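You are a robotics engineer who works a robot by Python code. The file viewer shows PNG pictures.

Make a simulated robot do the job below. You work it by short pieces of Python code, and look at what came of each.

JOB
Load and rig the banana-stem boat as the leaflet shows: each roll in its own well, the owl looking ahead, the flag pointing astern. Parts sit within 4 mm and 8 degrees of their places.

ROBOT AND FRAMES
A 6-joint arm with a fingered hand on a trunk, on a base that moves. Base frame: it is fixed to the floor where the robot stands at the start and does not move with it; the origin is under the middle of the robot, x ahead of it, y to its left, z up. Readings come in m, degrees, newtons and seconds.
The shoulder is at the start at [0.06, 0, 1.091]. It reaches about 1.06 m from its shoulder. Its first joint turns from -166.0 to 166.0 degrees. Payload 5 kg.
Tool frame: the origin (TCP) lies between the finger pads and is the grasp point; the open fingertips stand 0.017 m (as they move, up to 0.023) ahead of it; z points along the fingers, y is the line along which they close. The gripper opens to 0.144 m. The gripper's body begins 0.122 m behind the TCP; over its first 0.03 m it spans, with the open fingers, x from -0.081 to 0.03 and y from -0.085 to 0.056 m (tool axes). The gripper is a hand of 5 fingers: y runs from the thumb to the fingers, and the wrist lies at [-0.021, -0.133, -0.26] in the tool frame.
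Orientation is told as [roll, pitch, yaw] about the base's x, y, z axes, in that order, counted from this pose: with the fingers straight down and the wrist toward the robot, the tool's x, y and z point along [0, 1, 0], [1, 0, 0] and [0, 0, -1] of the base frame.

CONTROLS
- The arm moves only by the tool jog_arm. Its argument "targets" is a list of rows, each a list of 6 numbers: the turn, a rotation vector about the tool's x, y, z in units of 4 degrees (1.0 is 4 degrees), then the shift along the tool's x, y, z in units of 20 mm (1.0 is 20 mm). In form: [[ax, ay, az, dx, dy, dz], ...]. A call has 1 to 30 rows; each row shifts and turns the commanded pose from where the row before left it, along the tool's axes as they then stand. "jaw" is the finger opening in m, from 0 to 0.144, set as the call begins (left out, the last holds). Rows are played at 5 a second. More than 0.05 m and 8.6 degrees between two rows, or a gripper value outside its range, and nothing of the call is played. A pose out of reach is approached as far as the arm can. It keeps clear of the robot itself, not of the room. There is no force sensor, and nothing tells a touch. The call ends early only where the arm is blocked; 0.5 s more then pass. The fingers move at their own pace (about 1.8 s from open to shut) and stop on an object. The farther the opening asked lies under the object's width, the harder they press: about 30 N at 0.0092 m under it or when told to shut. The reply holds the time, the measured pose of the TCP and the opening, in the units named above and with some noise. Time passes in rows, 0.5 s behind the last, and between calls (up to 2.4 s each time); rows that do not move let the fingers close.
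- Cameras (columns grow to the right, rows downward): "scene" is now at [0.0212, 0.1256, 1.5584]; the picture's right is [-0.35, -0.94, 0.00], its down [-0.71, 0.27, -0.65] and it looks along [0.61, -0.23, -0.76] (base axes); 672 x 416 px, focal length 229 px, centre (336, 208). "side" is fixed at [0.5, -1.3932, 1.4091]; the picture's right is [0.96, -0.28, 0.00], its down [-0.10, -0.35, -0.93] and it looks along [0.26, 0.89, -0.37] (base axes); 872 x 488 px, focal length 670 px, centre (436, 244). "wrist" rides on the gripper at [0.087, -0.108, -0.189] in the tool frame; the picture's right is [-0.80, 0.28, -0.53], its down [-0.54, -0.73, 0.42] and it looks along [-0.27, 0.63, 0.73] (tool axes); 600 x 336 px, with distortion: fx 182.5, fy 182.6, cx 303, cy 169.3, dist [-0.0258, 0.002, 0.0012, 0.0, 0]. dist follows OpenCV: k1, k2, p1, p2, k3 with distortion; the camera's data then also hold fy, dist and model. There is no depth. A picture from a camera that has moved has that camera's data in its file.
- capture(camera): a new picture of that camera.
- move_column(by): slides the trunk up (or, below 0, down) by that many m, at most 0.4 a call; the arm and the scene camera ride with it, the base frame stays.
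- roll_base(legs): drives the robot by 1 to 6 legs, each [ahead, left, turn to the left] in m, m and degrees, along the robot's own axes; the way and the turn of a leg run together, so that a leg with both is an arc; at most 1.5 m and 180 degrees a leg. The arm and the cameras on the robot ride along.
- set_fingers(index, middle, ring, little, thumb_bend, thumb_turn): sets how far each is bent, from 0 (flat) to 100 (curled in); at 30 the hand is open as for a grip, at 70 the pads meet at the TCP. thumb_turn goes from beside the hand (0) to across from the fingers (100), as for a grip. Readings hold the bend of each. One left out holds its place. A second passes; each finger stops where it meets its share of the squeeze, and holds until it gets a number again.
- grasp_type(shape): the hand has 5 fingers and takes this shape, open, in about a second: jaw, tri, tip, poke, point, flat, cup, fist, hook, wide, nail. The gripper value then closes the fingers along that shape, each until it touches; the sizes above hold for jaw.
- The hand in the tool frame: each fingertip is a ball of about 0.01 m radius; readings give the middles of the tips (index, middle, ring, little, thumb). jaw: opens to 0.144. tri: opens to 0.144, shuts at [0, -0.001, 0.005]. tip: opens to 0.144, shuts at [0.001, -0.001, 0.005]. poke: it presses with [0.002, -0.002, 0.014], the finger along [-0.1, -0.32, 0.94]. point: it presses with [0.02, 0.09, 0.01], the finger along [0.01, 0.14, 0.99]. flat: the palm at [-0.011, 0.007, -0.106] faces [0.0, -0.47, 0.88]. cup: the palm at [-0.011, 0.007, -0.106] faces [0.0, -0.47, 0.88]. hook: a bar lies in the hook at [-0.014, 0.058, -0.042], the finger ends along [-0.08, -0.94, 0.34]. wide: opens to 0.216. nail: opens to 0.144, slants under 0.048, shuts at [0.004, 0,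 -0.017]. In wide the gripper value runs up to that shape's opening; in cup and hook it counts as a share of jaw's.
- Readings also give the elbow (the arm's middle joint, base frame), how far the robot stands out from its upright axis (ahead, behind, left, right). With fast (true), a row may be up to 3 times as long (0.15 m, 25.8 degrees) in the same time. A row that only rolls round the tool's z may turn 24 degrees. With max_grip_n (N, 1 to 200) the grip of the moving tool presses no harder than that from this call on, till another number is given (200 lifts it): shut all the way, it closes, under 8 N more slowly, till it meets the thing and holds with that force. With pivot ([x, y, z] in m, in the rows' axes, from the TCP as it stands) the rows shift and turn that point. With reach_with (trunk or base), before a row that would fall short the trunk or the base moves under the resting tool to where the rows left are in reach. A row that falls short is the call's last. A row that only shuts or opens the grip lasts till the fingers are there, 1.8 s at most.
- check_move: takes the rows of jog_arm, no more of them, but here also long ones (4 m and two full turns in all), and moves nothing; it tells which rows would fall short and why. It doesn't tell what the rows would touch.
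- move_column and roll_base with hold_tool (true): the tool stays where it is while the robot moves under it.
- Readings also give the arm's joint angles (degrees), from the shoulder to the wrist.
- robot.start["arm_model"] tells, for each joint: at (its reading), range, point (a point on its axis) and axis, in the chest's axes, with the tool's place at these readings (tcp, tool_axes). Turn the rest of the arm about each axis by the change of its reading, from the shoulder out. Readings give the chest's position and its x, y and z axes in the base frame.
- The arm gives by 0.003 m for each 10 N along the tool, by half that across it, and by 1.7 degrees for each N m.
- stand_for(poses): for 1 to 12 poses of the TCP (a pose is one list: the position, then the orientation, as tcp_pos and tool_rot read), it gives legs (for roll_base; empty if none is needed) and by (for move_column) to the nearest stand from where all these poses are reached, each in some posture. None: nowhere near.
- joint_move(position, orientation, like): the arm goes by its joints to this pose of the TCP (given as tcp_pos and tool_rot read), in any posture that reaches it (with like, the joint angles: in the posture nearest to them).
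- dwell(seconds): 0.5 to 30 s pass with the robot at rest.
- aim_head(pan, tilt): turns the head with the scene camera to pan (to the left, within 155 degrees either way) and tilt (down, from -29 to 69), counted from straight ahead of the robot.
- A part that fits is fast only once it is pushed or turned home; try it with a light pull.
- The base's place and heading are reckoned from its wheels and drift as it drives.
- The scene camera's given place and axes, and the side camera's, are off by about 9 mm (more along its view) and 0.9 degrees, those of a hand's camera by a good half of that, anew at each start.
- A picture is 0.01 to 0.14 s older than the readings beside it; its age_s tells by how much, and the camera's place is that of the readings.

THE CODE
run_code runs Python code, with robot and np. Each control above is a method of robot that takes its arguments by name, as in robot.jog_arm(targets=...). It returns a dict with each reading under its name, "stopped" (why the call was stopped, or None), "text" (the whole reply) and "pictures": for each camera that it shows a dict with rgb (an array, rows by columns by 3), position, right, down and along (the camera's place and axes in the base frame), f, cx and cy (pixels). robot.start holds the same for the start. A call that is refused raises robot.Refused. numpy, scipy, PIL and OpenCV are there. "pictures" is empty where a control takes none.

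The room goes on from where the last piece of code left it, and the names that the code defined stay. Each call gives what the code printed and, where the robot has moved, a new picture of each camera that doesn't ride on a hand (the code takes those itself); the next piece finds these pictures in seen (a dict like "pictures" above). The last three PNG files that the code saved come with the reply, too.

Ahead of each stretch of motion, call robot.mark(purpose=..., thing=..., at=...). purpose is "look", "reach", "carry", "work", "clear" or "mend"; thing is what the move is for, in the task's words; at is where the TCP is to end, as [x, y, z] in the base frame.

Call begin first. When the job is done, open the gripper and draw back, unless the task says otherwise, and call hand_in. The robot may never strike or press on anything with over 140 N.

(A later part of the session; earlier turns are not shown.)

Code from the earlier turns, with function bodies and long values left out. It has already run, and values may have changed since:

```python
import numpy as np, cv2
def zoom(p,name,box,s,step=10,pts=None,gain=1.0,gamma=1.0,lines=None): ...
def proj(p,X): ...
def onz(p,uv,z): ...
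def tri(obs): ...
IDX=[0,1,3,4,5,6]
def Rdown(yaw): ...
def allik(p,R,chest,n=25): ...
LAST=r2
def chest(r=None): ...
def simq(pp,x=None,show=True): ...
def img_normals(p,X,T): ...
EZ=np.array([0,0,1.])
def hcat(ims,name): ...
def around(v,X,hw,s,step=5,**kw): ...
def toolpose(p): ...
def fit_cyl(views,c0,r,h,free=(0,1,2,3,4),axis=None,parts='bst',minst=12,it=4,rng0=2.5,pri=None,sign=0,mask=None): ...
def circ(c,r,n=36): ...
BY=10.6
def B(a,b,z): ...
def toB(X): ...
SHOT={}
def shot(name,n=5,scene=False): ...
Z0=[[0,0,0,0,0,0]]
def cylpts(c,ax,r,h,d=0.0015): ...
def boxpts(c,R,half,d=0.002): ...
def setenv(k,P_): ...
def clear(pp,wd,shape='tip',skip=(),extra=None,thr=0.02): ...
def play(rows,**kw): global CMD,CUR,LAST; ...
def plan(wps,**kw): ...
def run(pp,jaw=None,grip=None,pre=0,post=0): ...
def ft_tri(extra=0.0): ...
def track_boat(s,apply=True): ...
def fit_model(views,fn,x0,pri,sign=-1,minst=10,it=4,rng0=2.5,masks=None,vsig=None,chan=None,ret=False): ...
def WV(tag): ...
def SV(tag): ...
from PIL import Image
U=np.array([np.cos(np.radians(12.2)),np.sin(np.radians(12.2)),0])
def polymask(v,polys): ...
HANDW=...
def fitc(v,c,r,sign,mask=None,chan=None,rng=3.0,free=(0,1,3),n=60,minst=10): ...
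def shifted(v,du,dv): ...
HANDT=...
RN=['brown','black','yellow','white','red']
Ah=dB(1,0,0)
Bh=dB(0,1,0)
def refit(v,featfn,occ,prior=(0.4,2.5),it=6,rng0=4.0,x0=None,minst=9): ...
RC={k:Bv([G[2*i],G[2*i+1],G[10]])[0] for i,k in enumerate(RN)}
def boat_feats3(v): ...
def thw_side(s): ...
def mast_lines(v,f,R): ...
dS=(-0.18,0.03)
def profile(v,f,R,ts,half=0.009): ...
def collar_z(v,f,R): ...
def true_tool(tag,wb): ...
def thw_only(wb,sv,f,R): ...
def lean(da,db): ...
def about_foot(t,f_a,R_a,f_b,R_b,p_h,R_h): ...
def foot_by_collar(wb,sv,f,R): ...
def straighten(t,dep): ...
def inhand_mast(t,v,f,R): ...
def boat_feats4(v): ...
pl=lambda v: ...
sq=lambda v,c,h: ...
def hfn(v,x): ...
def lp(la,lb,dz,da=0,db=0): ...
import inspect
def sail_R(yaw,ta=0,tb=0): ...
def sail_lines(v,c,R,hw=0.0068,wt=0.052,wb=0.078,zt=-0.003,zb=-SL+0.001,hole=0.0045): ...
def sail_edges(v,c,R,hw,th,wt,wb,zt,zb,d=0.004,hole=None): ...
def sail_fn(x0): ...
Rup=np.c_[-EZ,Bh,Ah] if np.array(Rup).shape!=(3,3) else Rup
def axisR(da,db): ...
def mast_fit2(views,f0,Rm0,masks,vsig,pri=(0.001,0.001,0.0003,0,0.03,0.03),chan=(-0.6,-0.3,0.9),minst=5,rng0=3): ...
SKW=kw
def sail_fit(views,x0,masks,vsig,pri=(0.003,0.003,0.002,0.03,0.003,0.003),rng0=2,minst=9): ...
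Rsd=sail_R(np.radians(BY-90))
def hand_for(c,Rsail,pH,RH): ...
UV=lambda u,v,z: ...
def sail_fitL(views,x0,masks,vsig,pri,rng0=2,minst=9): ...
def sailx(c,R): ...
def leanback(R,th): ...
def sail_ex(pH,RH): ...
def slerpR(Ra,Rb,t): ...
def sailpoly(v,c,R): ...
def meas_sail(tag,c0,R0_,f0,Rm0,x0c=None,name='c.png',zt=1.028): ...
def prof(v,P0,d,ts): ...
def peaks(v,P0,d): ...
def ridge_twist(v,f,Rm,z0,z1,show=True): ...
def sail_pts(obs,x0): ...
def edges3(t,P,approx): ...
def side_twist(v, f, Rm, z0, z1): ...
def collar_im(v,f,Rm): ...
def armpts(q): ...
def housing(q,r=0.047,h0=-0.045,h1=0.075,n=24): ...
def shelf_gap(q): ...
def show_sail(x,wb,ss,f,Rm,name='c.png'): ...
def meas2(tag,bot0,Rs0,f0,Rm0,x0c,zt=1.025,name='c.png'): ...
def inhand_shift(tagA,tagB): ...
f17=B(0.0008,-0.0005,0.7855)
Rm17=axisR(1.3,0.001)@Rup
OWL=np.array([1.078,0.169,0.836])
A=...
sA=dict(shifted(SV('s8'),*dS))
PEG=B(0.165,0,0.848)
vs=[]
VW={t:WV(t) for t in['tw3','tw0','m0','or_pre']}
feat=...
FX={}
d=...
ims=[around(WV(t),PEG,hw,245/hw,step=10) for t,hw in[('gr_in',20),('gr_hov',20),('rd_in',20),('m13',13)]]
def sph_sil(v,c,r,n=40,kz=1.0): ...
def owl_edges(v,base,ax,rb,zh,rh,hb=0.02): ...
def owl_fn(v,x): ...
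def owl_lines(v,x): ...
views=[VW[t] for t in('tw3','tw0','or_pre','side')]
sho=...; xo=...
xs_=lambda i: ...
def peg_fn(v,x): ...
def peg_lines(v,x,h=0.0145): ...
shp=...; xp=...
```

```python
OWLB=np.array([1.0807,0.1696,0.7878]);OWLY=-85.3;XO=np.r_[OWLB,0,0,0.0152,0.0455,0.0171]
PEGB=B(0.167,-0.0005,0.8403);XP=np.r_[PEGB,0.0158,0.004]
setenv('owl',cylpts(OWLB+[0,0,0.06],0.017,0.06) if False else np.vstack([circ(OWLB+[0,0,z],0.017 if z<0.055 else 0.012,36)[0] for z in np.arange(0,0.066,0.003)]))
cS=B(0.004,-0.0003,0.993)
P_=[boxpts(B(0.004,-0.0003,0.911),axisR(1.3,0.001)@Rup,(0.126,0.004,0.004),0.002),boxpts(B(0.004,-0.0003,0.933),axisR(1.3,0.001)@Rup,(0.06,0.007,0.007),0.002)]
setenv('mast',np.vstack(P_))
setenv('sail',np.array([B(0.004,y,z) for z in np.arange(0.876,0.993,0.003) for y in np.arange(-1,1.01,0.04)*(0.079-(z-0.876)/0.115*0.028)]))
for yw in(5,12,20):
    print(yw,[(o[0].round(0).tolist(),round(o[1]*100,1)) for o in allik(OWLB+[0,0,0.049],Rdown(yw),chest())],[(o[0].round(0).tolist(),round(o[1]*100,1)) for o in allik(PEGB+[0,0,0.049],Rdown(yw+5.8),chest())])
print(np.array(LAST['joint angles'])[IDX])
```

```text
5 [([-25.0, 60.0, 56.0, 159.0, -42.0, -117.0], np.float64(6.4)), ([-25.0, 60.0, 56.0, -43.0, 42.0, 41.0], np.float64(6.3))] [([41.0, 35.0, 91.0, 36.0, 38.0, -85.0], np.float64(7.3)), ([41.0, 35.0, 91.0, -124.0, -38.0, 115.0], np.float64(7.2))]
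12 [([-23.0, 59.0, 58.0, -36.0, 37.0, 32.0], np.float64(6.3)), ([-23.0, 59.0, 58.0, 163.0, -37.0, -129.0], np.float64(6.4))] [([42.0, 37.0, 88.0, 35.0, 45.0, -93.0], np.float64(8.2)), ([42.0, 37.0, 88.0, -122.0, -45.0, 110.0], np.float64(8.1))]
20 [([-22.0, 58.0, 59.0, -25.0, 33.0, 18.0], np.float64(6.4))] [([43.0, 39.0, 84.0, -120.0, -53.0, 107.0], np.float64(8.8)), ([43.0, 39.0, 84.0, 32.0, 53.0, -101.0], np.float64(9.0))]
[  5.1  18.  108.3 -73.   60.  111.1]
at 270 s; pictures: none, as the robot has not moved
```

```python
def safe(pp,ft,skip=(),extra=None,thr=0.05,need=8,start=0):
    qq=simq(pp);g=min(shelf_gap(x[:6]) for x in qq);cl=clear(pp[start:],ft,'tri',skip=skip,extra=extra,thr=thr);print('shelf gap',g,cl)
    assert g>25 and qq[:,6].max()<1 and all(v[0]>need for v in cl.values()),'too close'
    return qq
p,R=CMD;Ro=Rdown(10)
pov=OWLB+[0,0,0.049+0.045]
pp=plan([(p+[0,0,0.105]-Bh*0.012,R),(B(-0.16,-0.02,1.07),slerpR(R,Ro,0.35)),(pov+[-0.02,-0.05,0.05],slerpR(R,Ro,0.97)),(pov,Ro)],vmax=0.04,wmax=7,blend=0.04,v0=0.3,vend=0.2)
qq=safe(pp,ft_tri(0.03),need=8);print(len(pp));print(qq[:,:6].round(0))
robot.mark(purpose='clear',thing='sail',at=pp[3][0].tolist())
robot.mark(purpose='reach',thing='owl',at=(OWLB+[0,0,0.049]).tolist())
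r=run(pp,jaw=0.06)
w,s=shot('o0');ss=shifted(s,*dS);print(LAST['fingertips']);print(track_boat(s))
hcat([around(w,OWL,45,11,step=10,gamma=0.9,lines=owl_lines(w,XO)),around(ss,B(0,0,0.93),80,6,step=10,lines=mast_lines(ss,f17,Rm17))],'c.png')
```

```text
rows 21 q end [-24.  56.  56. -37.  42.  31.] min [-24.   2.  56. -72.  40.  31.] max [  5.  56. 113. -37.  68. 108.] err 0.0 sv 6.6 step 9.4
shelf gap 86.3 {'sail': (20.9, 'tip0', 0), 'mast': (13.2, 'tip1', 0), 'owl': (25.7, 'tip0', 20)}
21
[[  5.  16. 108. -72.  61. 108.]
 [  5.  14. 107. -71.  64. 104.]
 [  5.  11. 105. -69.  68.  99.]
 [  3.   8. 106. -69.  68.  95.]
 [  1.   6. 109. -68.  65.  92.]
 [ -3.   4. 111. -68.  63.  89.]
 [ -6.   2. 113. -67.  61.  86.]
 [ -8.   2. 113. -66.  58.  83.]
 [-11.   4. 112. -65.  56.  82.]
 [-13.   8. 109. -64.  53.  80.]
 [-14.  12. 106. -63.  50.  77.]
 [-16.  16. 103. -61.  47.  74.]
 [-17.  20.  99. -58.  44.  69.]
 [-18.  25.  94. -55.  42.  64.]
 [-19.  30.  88. -51.  41.  57.]
 [-20.  35.  82. -46.  40.  49.]
 [-21.  41.  75. -41.  40.  39.]
 [-22.  46.  68. -38.  40.  34.]
 [-23.  50.  63. -37.  41.  32.]
 [-23.  54.  59. -37.  42.  31.]
 [-24.  56.  56. -37.  42.  31.]]
t 274.8 cmd [1.0807 0.1696 0.8818] pic-cmd [-0.3  1.3 -0.3] read-cmd [ 0.8  0.9 -1.2] drot [ 0.03  0.06 -0.22] w 0.0582 stopped None q [-23.8  55.4  56.4 -36.6  42.6  30.9] chest z 1.0907
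[[0.012, 0.0405, 0.0061], [-0.0116, 0.0399, 0.0064], [-0.0363, -0.01, -0.0794], [-0.0521, -0.0121, -0.0879], [0.0001, -0.0414, 0.0037]]
boat moved (mm, mm, deg) [ 0.62  2.41 -0.26] res 0.55
[ 0.6192  2.413  -0.2567]
at 275 s; pictures: scene, side, c.png
```

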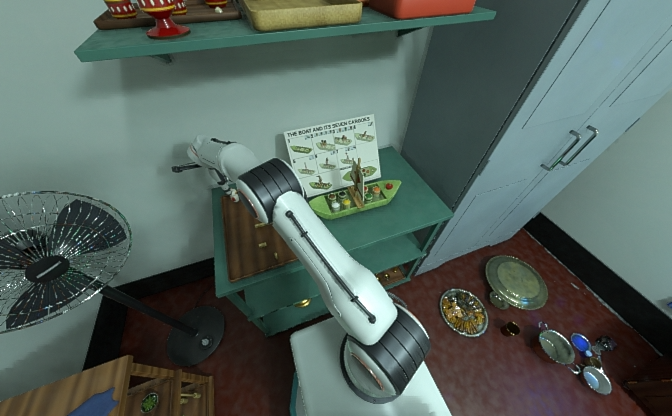

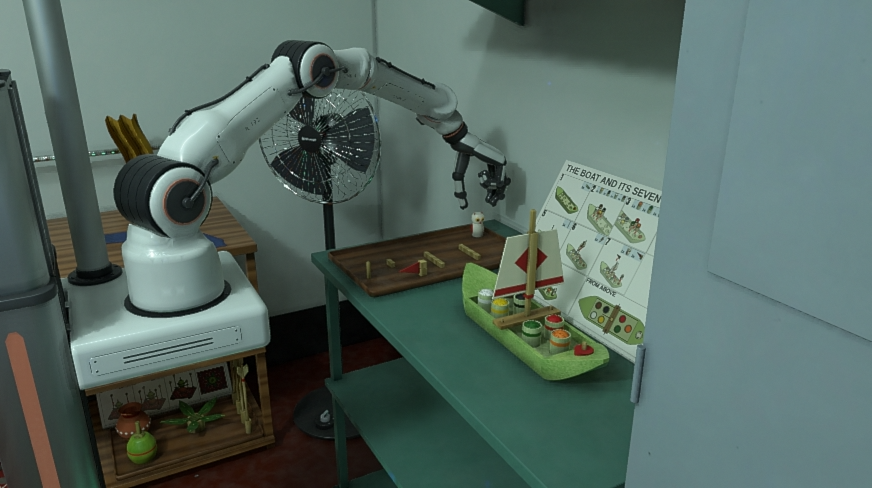

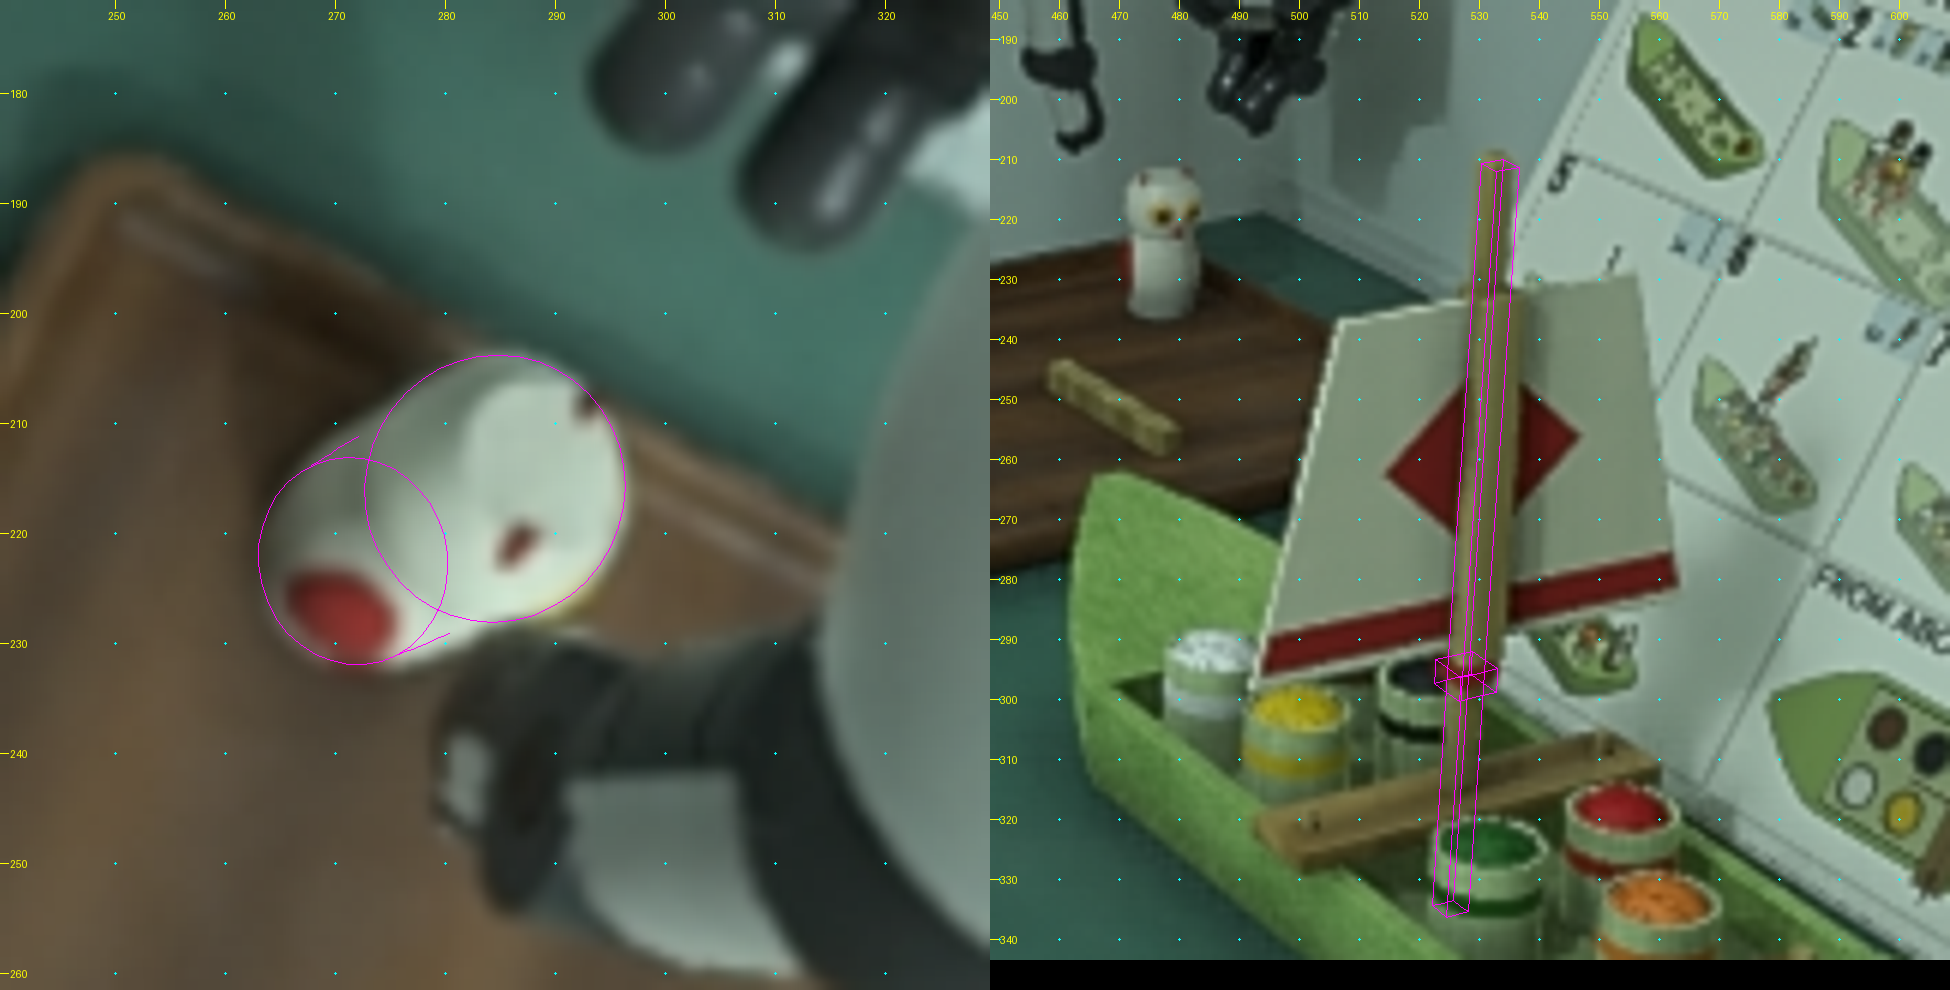

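```python
xo0,_=fit_model([w],owl_fn,XO,[0.003,0.003,0.0003,0,0,0.0003,0,0],sign=-1,minst=10,it=5,rng0=2,masks=[polymask(w,HANDW)])
pT,RT=toolpose(SHOT['o0']['w']);print('owl base in tool',RT.T@(xo0[:3]-pT)*1000)
p,R=CMD
pg=np.r_[(p+(xo0[:3]-pT)*0.7)[:2],0.8368]+R@[0.0003,0.0004,0]
pp=plan([(pg,R)],vmax=0.012,vend=0.25)
r=run(pp)
w,s=shot('o1')
xo1,_=fit_model([w],owl_fn,xo0,[0.003,0.003,0.0003,0,0,0,0,0],sign=-1,minst=10,it=5,rng0=2,masks=[polymask(w,HANDW)])
pT,RT=toolpose(SHOT['o1']['w']);hd=RT.T@(xo1[:3]+[0,0,0.0455]-pT)*1000;print('head in tool',hd)
assert np.hypot(*hd[:2])<2.5
r=play(Z0*6,jaw=0.0,max_grip_n=7)
w,s=shot('o2');ss=shifted(s,*dS);print(LAST['fingertips'])
hcat([around(WV('o1'),OWL,35,9,step=10,gamma=0.9,lines=owl_lines(WV('o1'),xo1)),around(w,OWL,35,9,step=10,gamma=0.9,lines=owl_lines(w,xo1)),around(ss,OWL,26,12,step=10,lines=owl_lines(ss,XO))],'c.png')
```

```text
fit [1.0804 0.1696 0.7878 0.     0.     0.0155 0.0455 0.0171] sd [0.0003 0.0003 0.0003 0.0002] n [48] res 0.23 view shifts [[0.0, 0.0, 0.0]]
owl base in tool [-1.3553 -0.0728 93.7046]
t 276.3 cmd [1.0811 0.1691 0.8368] pic-cmd [1.  0.  1.7] read-cmd [ 0.7  0.6 -0.5] drot [ 0.05 -0.01  0.  ] w 0.0582 stopped None q [-23.6  58.4  57.6 -38.   38.2  35.1] chest z 1.0906
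  fit [1.0829 0.1697 0.7879 0.     0.     0.0155 0.0455 0.0171] sd [0.0003 0.0002 0.0003] n [42] res 0.21 view shifts [[0.0, 0.0, 0.0]]
head in tool [0.4867 0.992  5.0432]
t 279.0 cmd [1.0811 0.1691 0.8368] pic-cmd [0.8 0.2 2. ] read-cmd [ 0.5  0.8 -0.2] drot [ 0.06 -0.02 -0.  ] w 0.0226 stopped None q [-23.7  58.4  57.6 -38.   38.2  35.1] chest z 1.0906
[[0.0118, 0.0212, 0.0061], [-0.0126, 0.0177, 0.0069], [-0.0351, -0.0086, -0.0901], [-0.0519, -0.009, -0.0998], [-0.0011, -0.0268, 0.0037]]
at 279 s; pictures: scene, side, c.png
```

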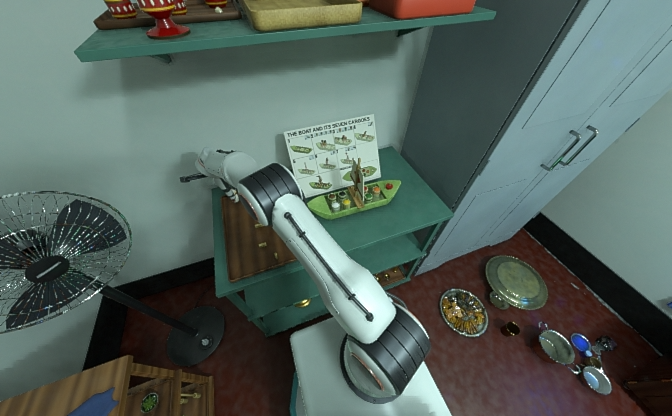

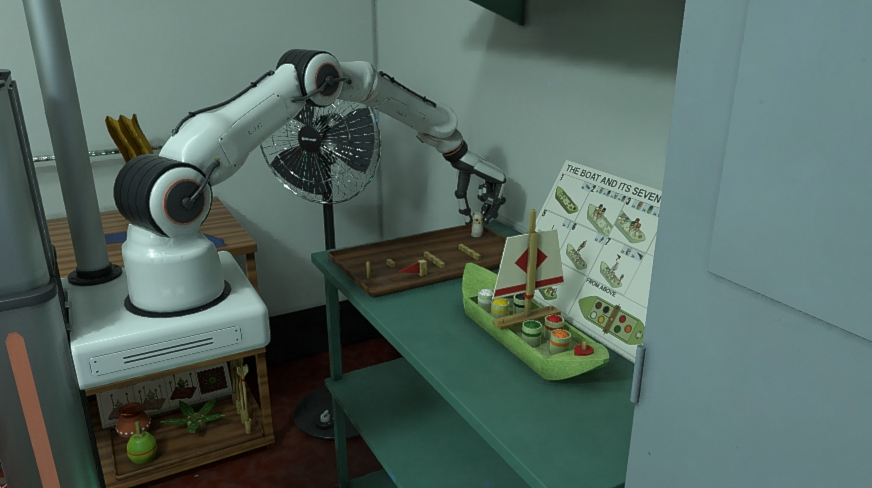

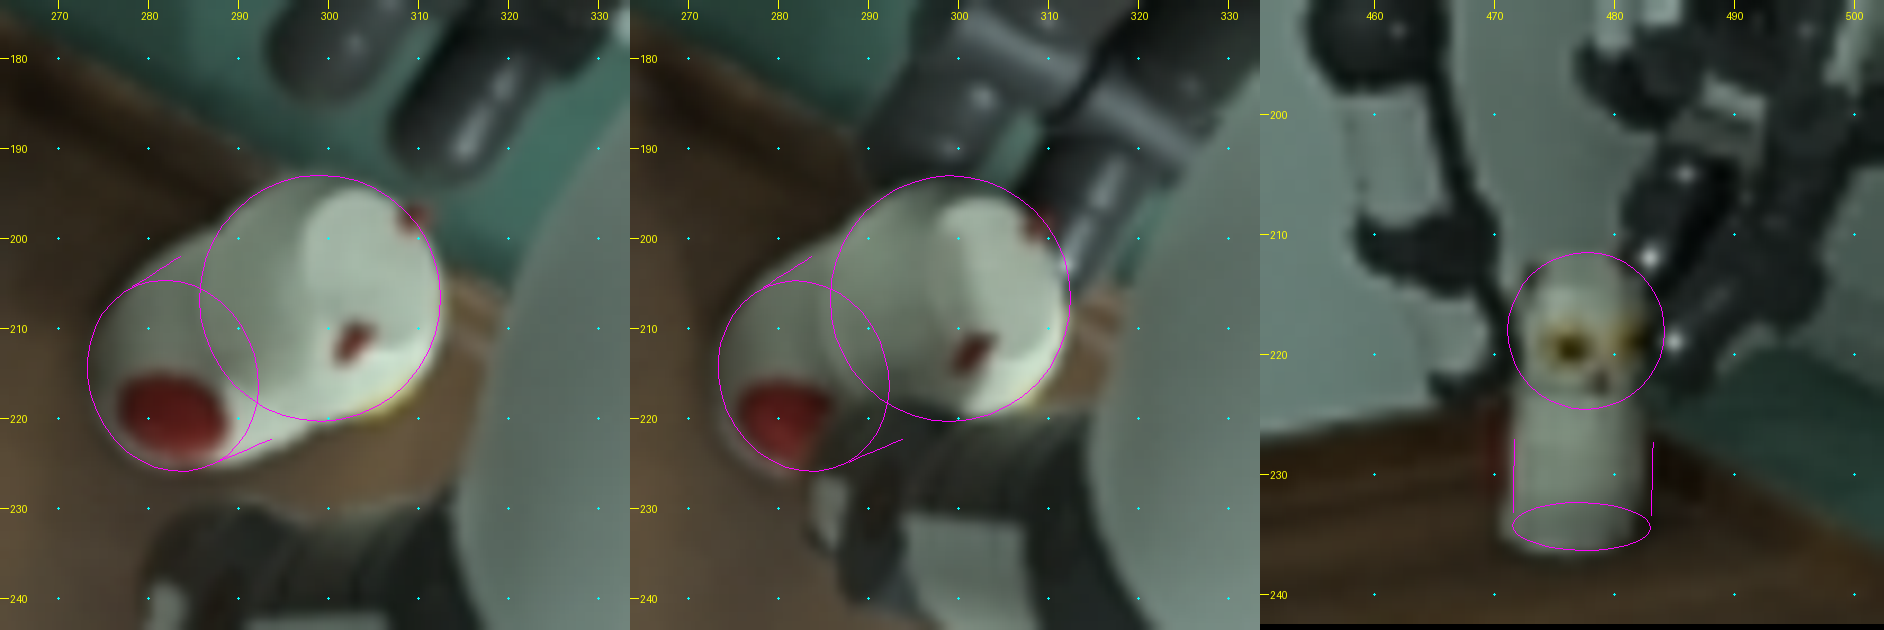

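```python
HANDOW=[[(288,193),(292,170),(305,160),(330,120),(600,120),(600,336),(340,270),(310,250),(287,242),(281,232),(282,219),(290,215),(300,218),(316,217),(314,204),(308,193),(298,192)]]
def red_spot(v,u0,hw=3):
    im=v['rgb'].astype(float);x0,y0=np.round(u0).astype(int);P_=im[y0-hw:y0+hw+1,x0-hw:x0+hw+1]
    g=(P_[...,0]-0.5*(P_[...,1]+P_[...,2]))/(P_.mean(2)+30);g=np.clip(g-0.45*g.max(),0,None);yy,xx=np.mgrid[-hw:hw+1,-hw:hw+1]
    return np.array([x0+(g*xx).sum()/g.sum(),y0+(g*yy).sum()/g.sum()])
def ear_yaw(v,uR,uL,z):
    a=red_spot(v,uR,4);b=red_spot(v,uL,3);d=onz(v,b,z)-onz(v,a,z);return round(np.degrees(np.arctan2(d[1],d[0]))-90,1),round(np.linalg.norm(d)*1000,1),a.round(2),b.round(2)
print(ear_yaw(WV('o0'),(286.5,221.3),(292.6,208.5),0.8485),ear_yaw(WV('o1'),(302.8,211.8),(309.3,198),0.8485),ear_yaw(w,(301.7,213),(308.5,199),0.8485),sep='\n')
xo2,sho2=fit_model([w,ss],owl_fn,np.r_[xo1[:3]-U*0.002,xo1[3:]],[0.003,0.003,0.0005,0.03,0.03,0,0,0],sign=-1,minst=9,it=6,rng0=2,masks=[polymask(w,HANDOW),lambda v,X:X[:,2]<0.82],vsig=[0.0001,0.0015])
pT,RT=toolpose(SHOT['o2']['w']);pHo=RT.T@(xo2[:3]-pT);print(pHo*1000,np.degrees(xo2[3:5]))
exo={'ob':(*(pHo-[0,0,0.008]),0.017),'oh':(0,0,0.005,0.018)}
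fto=np.array(LAST['fingertips']);p,R=CMD
Rp=Rdown(10+(BY-90)-(-86.5));pph=PEGB+[0,0,0.013+0.010]-Rp@pHo
pp=plan([(p+[0,0,0.07],R),(UV(0.88,-0.27,1.02),R),(UV(0.755,-0.57,1.045),slerpR(R,Rp,0.6)),(pph+[0,0,0.07]-U*0.03,Rp),(pph,Rp)],vmax=0.045,wmax=7,blend=0.07,v0=0.2,vend=0.15)
qq=safe(pp,fto,skip=('owl',),extra=exo,thr=0.07,need=3,start=2);print(len(pp));print(qq[:,:6].round(0));print(np.array([x[0] for x in pp])[-4:])
```

```text
(np.float64(-91.3), np.float64(22.0), array([286.52, 221.13]), array([294.05, 208.88]))
(np.float64(-87.8), np.float64(21.9), array([302.74, 211.6 ]), array([309.5 , 197.71]))
(np.float64(-89.8), np.float64(23.6), array([301.28, 212.89]), array([309.15, 198.23]))
  fit [1.0804 0.1698 0.788  0.015  0.0095 0.0155 0.0455 0.0171] sd [0.0004 0.0004 0.0005 0.0112 0.0104] n [38, 37] res 0.16 view shifts [[0.0, -0.0, 0.0], [-1.7, 0.3, -0.9]]
[ 0.7531 -1.3912 50.7357] [0.8608 0.5443]
rows 25 q end [ 42.  35.  87.  32.  47. -90.] min [-24.  -7.  57. -37.  29. -90.] max [ 44.  57. 123.  32.  51.  33.] err 0.1 sv 5.6 step 14.3
shelf gap 124.1 {'boat': (-1.7, 'ob', 22), 'tray': (64.9, 'ob', 0), 'sail': (44.2, 'tip0', 15), 'mast': (47.1, 'pip0', 15), 'in_orange': (41.1, 'ob', 22)}
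Traceback (most recent call last):
  File "code200", line 16, in <module>
    qq=safe(pp,fto,skip=('owl',),extra=exo,thr=0.07,need=3,start=2);print(len(pp));print(qq[:,:6].round(0));print(np.array([x[0] for x in pp])[-4:])
  File "code198", line 4, in safe
    assert g>25 and qq[:,6].max()<1 and all(v[0]>need for v in cl.values()),'too close'
           ^^^^^^^^^^^^^^^^^^^^^^^^^^^^^^^^^^^^^^^^^^^^^^^^^^^^^^^^^^^^^^^^
AssertionError: too close
at 279 s; pictures: none, as the robot has not moved
```

```python
exo={'ob':(*(pHo-[0,0,0.015]),0.017),'oh':(0,0,0.005,0.018)}
Rp=Rdown(19);pph=PEGB+[0,0,0.013+0.010]-Rp@pHo
pp=plan([(p+[0,0,0.07],R),(UV(0.88,-0.27,1.02),R),(UV(0.755,-0.57,1.045),slerpR(R,Rp,0.6)),(pph+[0,0,0.075]-U*0.02,Rp),(pph+[0,0,0.012],Rp)],vmax=0.045,wmax=7,blend=0.07,v0=0.2,vend=0.12)
pp+=[(pph+[0,0,0.005],Rp),(pph,Rp)]
qq=safe(pp,fto,skip=('owl',),extra=exo,thr=0.07,need=3,start=2);print(len(pp));print(np.array([x[0] for x in pp])[-5:])
robot.mark(purpose='carry',thing='owl',at=(pph-[0,0,0.023]).tolist())
r=run(pp)
w,s=shot('o3');ss=shifted(s,*dS);print(LAST['fingertips']);print(track_boat(s))
pT,RT=toolpose(SHOT['o3']['w']);xo3=np.r_[pT+RT@pHo,xo2[3:]]
Image.fromarray(w['rgb'].astype(np.uint8)).resize((1500,840),Image.BICUBIC).save('a.png')
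hcat([around(w,xo3[:3],35,14,step=10,gamma=0.9,lines=owl_lines(w,xo3)+peg_lines(w,XP,0.013)),around(ss,xo3[:3]+[0,0,0.015],35,14,step=10,lines=owl_lines(ss,xo3)+peg_lines(ss,XP,0.013))],'c.png')
```

```text
rows 27 q end [ 43.  36.  86.  31.  48. -92.] min [-24.  -6.  57. -37.  29. -92.] max [ 43.  57. 123.  31.  54.  33.] err 0.1 sv 5.6 step 14.7
shelf gap 124.1 {'boat': (5.3, 'ob', 24), 'sail': (43.6, 'tip0', 15), 'mast': (45.9, 'pip0', 15), 'in_orange': (45.2, 'ob', 24)}
27
[[ 1.007  -0.5339  0.9506]
 [ 1.0121 -0.5328  0.9341]
 [ 1.0146 -0.5322  0.926 ]
 [ 1.0146 -0.5322  0.919 ]
 [ 1.0146 -0.5322  0.914 ]]
t 285.6 cmd [ 1.0146 -0.5322  0.914 ] pic-cmd [-2.   2.6 -1. ] read-cmd [-0.1  1.7 -0.2] drot [ 0.28 -0.06  0.08] w 0.0219 stopped None q [ 42.4  35.1  86.7  31.7  48.3 -92.1] chest z 1.0909
[[0.0118, 0.0193, 0.0063], [-0.0118, 0.0179, 0.0061], [-0.0366, -0.0062, -0.0935], [-0.0529, -0.008, -0.1], [-0.0011, -0.0268, 0.0037]]
boat moved (mm, mm, deg) [ 0.58  2.21 -0.23] res 0.58
[ 0.5787  2.2108 -0.2327]
at 286 s; pictures: scene, side, a.png, c.png
```

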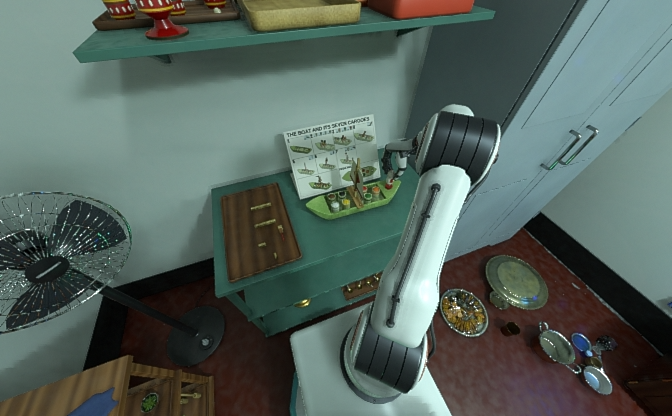

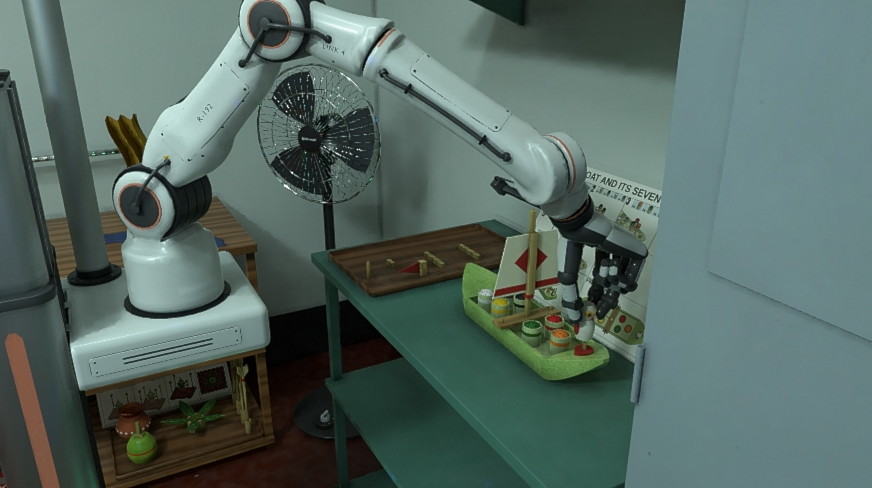

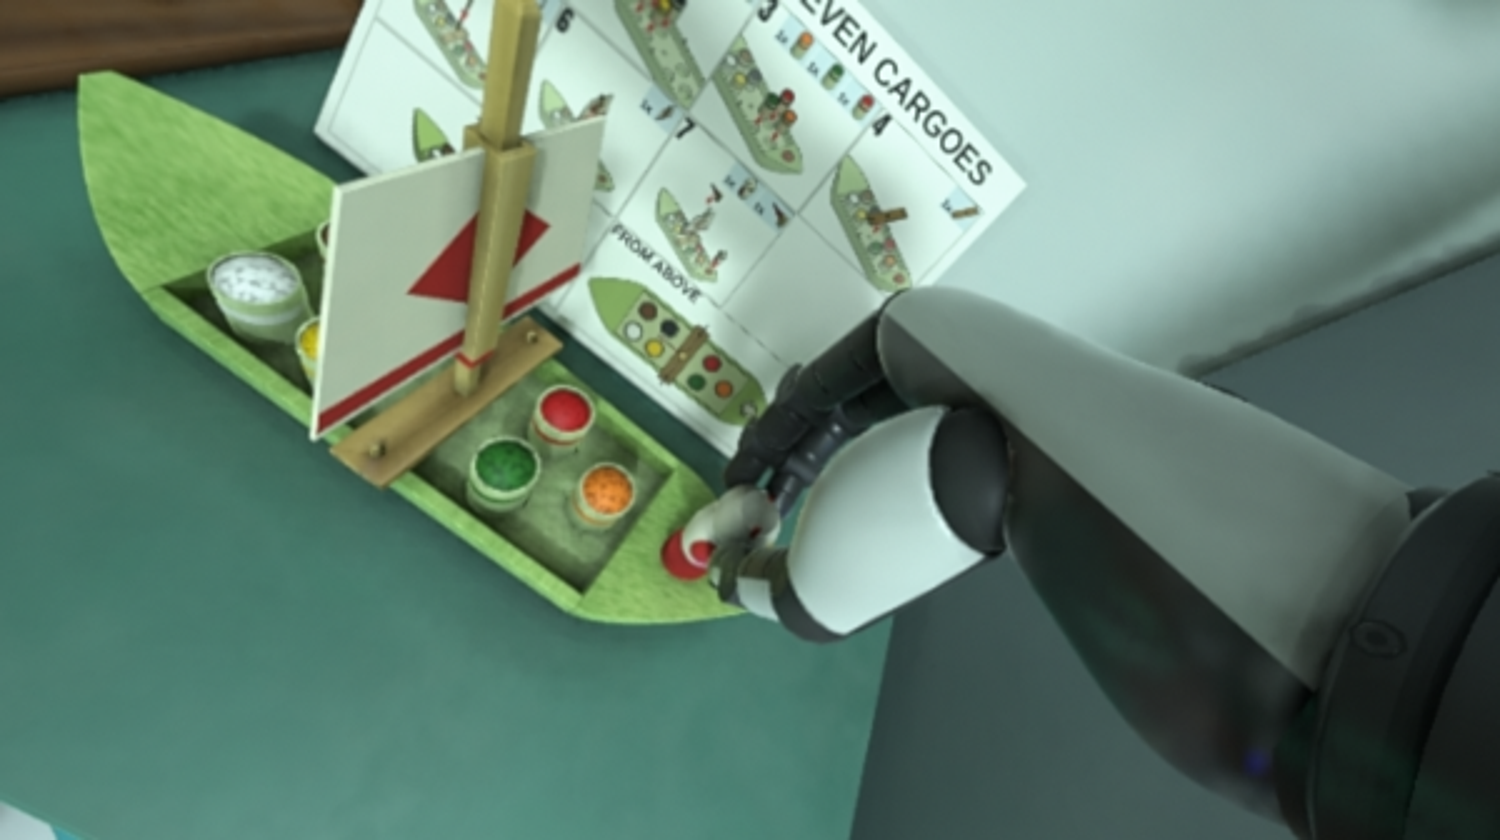

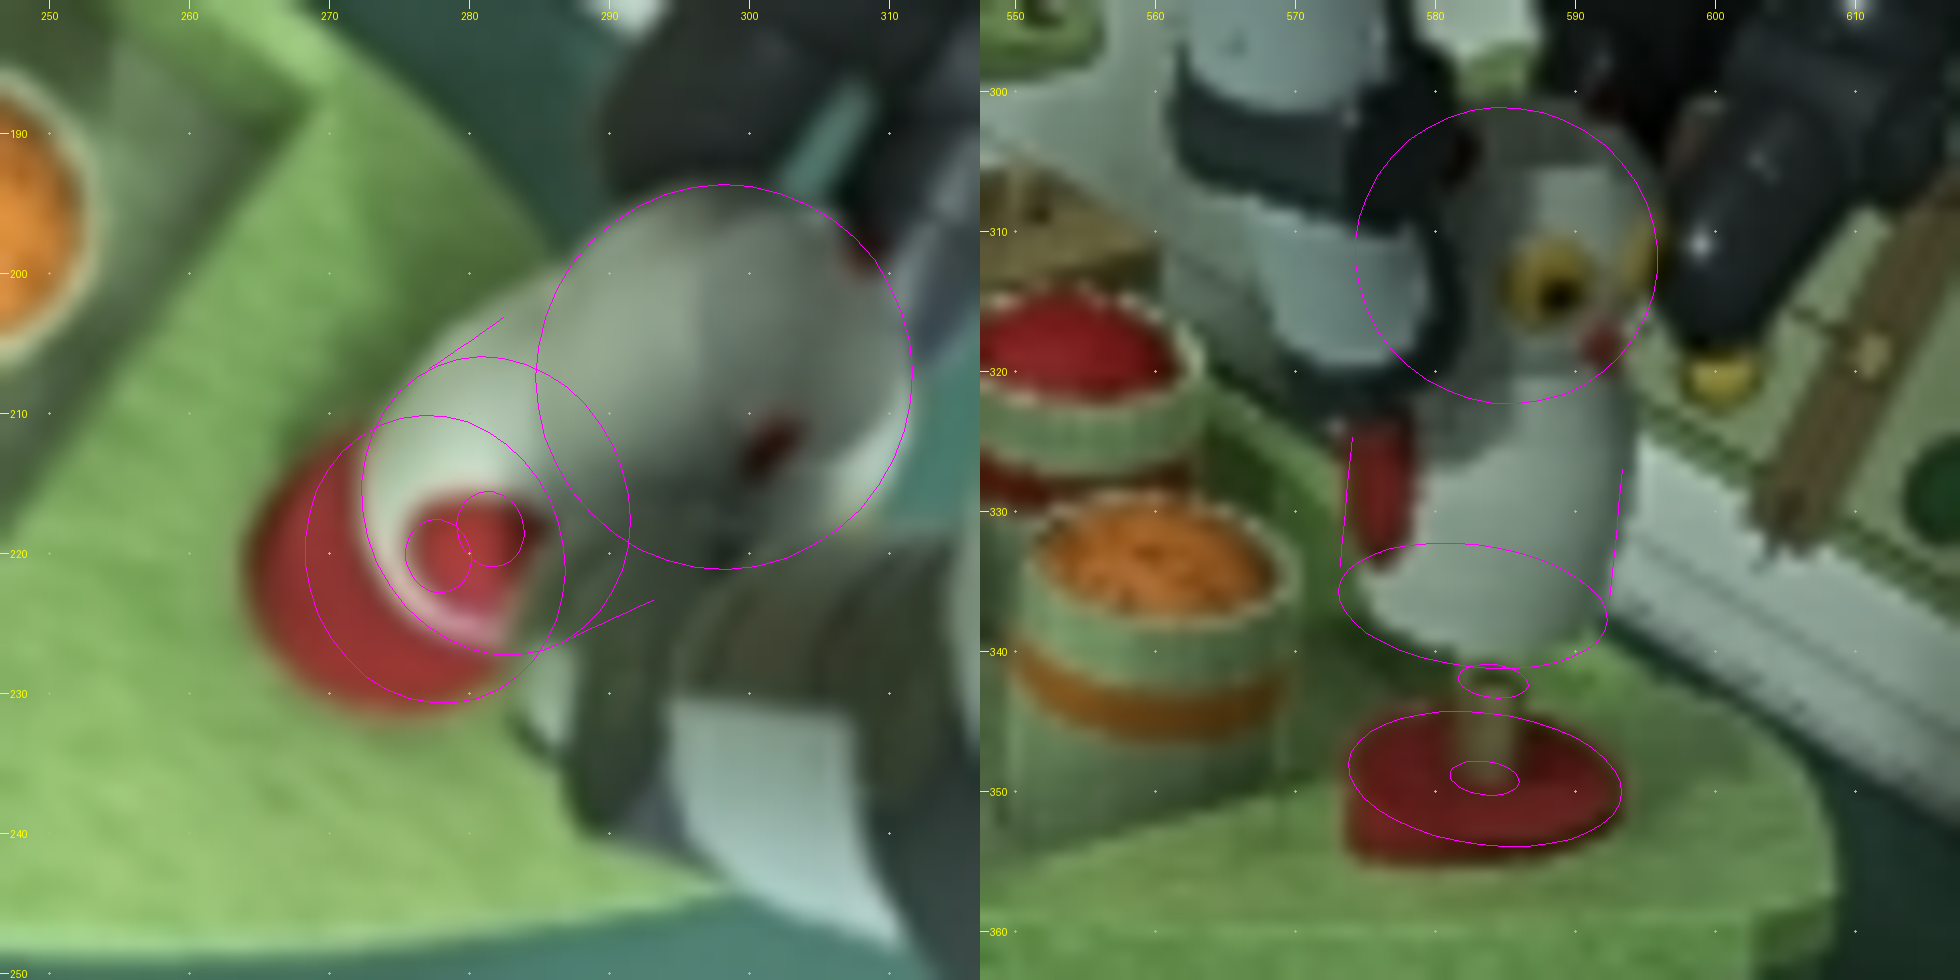

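```python
def owl_fn2(v,x):
    ax=np.r_[x[3],x[4],1];ax/=np.linalg.norm(ax)
    if 'dist' in v:return owl_edges(v,x[:3],ax,x[5],x[6],x[7])
    X,T=owl_edges(v,x[:3],ax,x[8],x[6],x[7],hb=0.008);X2,T2=owl_edges(v,x[:3],ax,x[8]+0.0006,x[6],x[7],hb=0.008);X[21:37]=X2[21:37];return X,T
def meas_owl(tag,x0,xc0,name='c.png'):
    w=WV(tag);ss=shifted(SV(tag),*dS)
    sp=proj(w,np.array([B(0.004,y,z) for y,z in[(-0.082,0.872),(0.082,0.872),(0.054,0.995),(-0.054,0.995)]]))
    mp=proj(w,np.array([B(0.004+a,b,z) for a,b,z in[(-0.01,-0.01,0.82),(0.012,0.012,0.82),(0.012,0.012,1.0),(-0.01,-0.01,1.0)]]))
    occ=polymask(w,HANDOW+[sp,mp])
    wb,xc,_=refit(w,boat_feats3,occ,x0=xc0)
    # the disc as this view sees it: outer (lower) arc on the deck is sloped, so use the top rim where it borders green
    mo=lambda v,X:polymask(w,HANDOW)(w,X)&~((np.arange(len(X))>=37)&((X-x0[:3])@(Ah*0.75-Bh*0.66)>0.004))
    x,sh=fit_model([wb,ss],owl_fn2,x0,[0.003,0.003,0.002,0.025,0.025,0,0,0,0.001],sign=0,minst=8,it=6,rng0=2,masks=[lambda v,X:polymask(w,HANDOW)(v,X),lambda v,X:X[:,2]<x0[2]+0.012],vsig=[0.0001,0.0002])
    print('  owl base',(toB(x[:3])*1000).round(2),'peg',(toB(PEGB)*1000).round(2),'lean a,b',np.degrees([x[3:5]@Ah[:2],x[3:5]@Bh[:2]]).round(2))
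    xs=x.copy();xs[5]=x[8]
    hcat([around(wb,x[:3]+[0,0,0.01],28,17,step=10,gamma=0.9,lines=owl_lines(wb,x)+peg_lines(wb,XP,0.013)),around(ss,x[:3]+[0,0,0.012],30,16,step=10,lines=owl_lines(ss,xs)+peg_lines(ss,XP,0.013))],name)
    return wb,xc,x
wbo3,xco3,xo3=meas_owl('o3',np.r_[xo3[:8],0.0142],np.zeros(6))
# mast and sail from this near view
fS,RS=mast_fit2([wbo3,ss],f17,Rm17,[lambda v,X:((X[:,2]>0.999)&(X[:,2]<1.028))|((X[:,2]>0.83)&(X[:,2]<0.845)),lambda v,X:(X[:,2]>0.997)&(X[:,2]<1.028)],[0.0001,0.0002],chan=None,minst=7,rng0=3,pri=(0.0005,0.0005,0.0002,0,0.015,0.015))
around(wbo3,B(0,0,0.96),95,7,step=0,lines=mast_lines(wbo3,fS,RS)+sail_lines(wbo3,fS-RS[:,0]*0.2075,axisR(np.degrees(-RS[:,0]@Ah),np.degrees(-RS[:,0]@Bh))@Rsd,**SKW)).save('b.png')
```

```text
view corr [-0.25  0.24  0.13 -0.31 -2.1  -0.48] [3, 4, 0, 0, 8, 0, 16, 12, 24, 109] 0.11
  fit [ 1.0119 -0.5289  0.8626  0.0315  0.0109  0.0155  0.0455  0.0171  0.014 ] sd [0.0003 0.0003 0.0004 0.0106 0.0086 0.0002] n [44, 36] res 0.12 view shifts [[-0.0, 0.0, -0.0], [0.1, -0.0, 0.0]]
  owl base [163.66  -1.05 862.56] peg [166.92  -0.51 840.3 ] lean a,b [-0.29  1.89]
  fit [-0.0005  0.0006  0.      0.     -0.0098 -0.0086] sd [0.0004 0.0004 0.0002 0.0034 0.0037] n [19, 30] res 0.16 view shifts [[-0.0, 0.0, 0.0], [0.0, -0.0, -0.0]]
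  foot [  0.06  -0.83 785.5 ] lean a,b deg [0.74 0.49] thwart [  0.61  -0.47 827.7 ] top [   3.25    1.31 1033.5 ]
at 286 s; pictures: c.png, b.png
```

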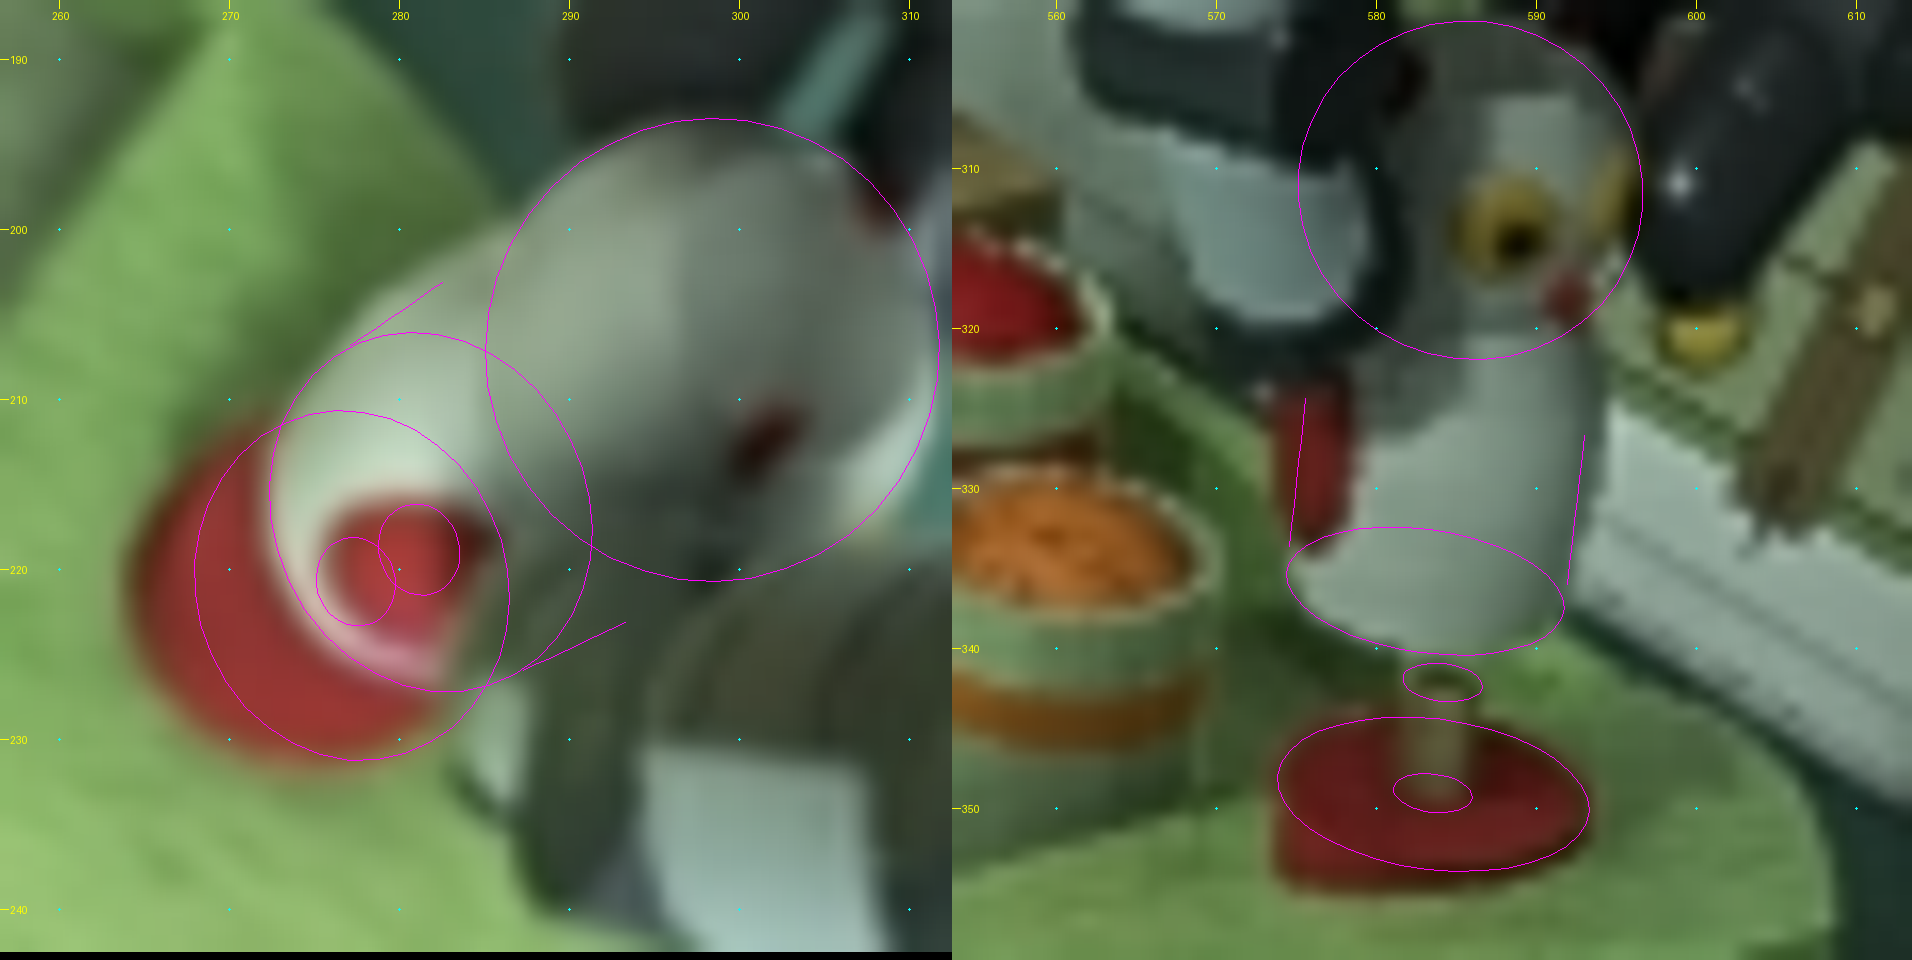

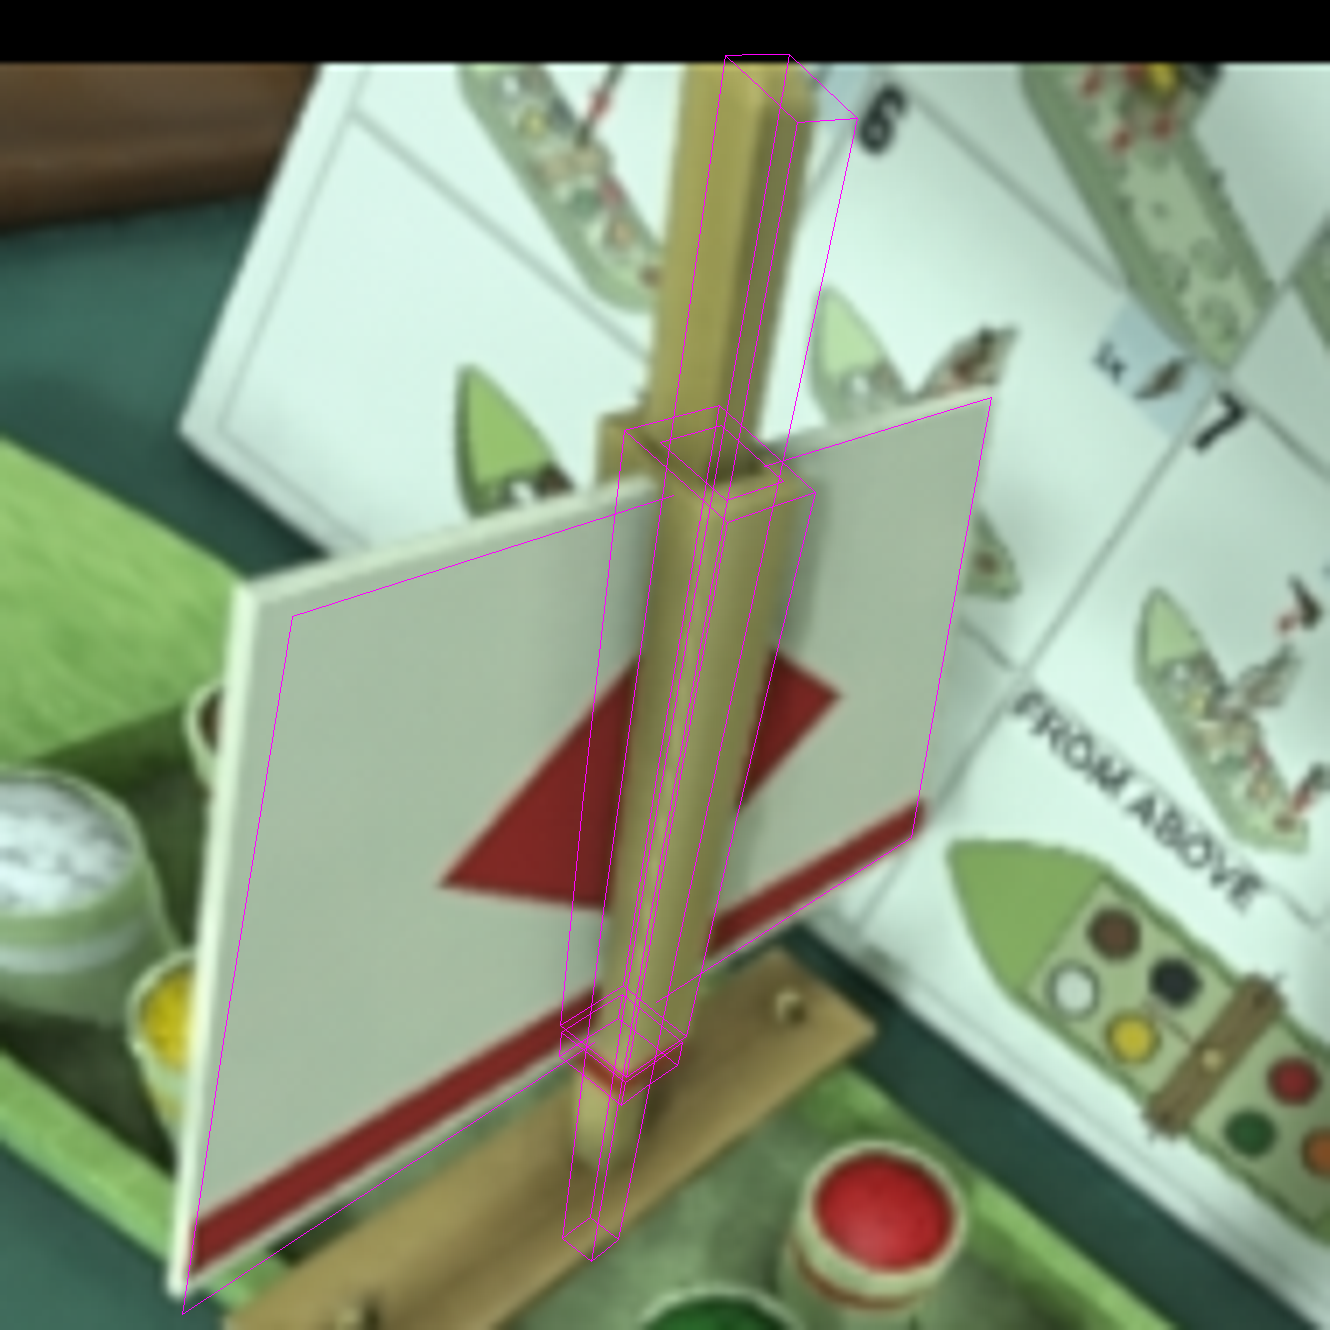

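```python
w=WV('o3')
def cl(v,c,r):C,_=circ(c,r);return proj(v,np.vstack([C,C[:1]]))
L=[cl(wbo3,RC[k],0.0171) for k in RN]+[cl(wbo3,PEGB,0.0158),cl(wbo3,PEGB-[0,0,0.011],0.0158)]
a=zoom(wbo3,'x.png',(180,145,300,245),9,step=10,lines=L)
v2=dict(wbo3);im=wbo3['rgb'].astype(float);v2['rgb']=np.clip((np.repeat(im[...,:1],3,2)-80)*3,0,255).astype(np.uint8)
b=zoom(v2,'x.png',(258,202,292,238),25,step=5)
hcat([a,b],'a.png')
print(toB(wbo3['position']),toB(w['position']))
# seat's silhouette in older, free views
ims=[]
for t,hw in[('gr_hov',26),('rd_in',26)]:
    v=WV(t);i=['sA','m13','gr_hov','rd_in'].index(t);c_=xp[:3]+shp[i]
    ims.append(around(v,PEG-[0,0,0.012],hw,16,step=0,lines=[cl(v,c_,0.0158),cl(v,c_-[0,0,0.011],0.0158)]))
hcat(ims,'b.png')
```

```text
[ 0.0962 -0.121   1.1027] [ 0.0978 -0.1219  1.1017]
at 286 s; pictures: x.png, a.png, b.png
```

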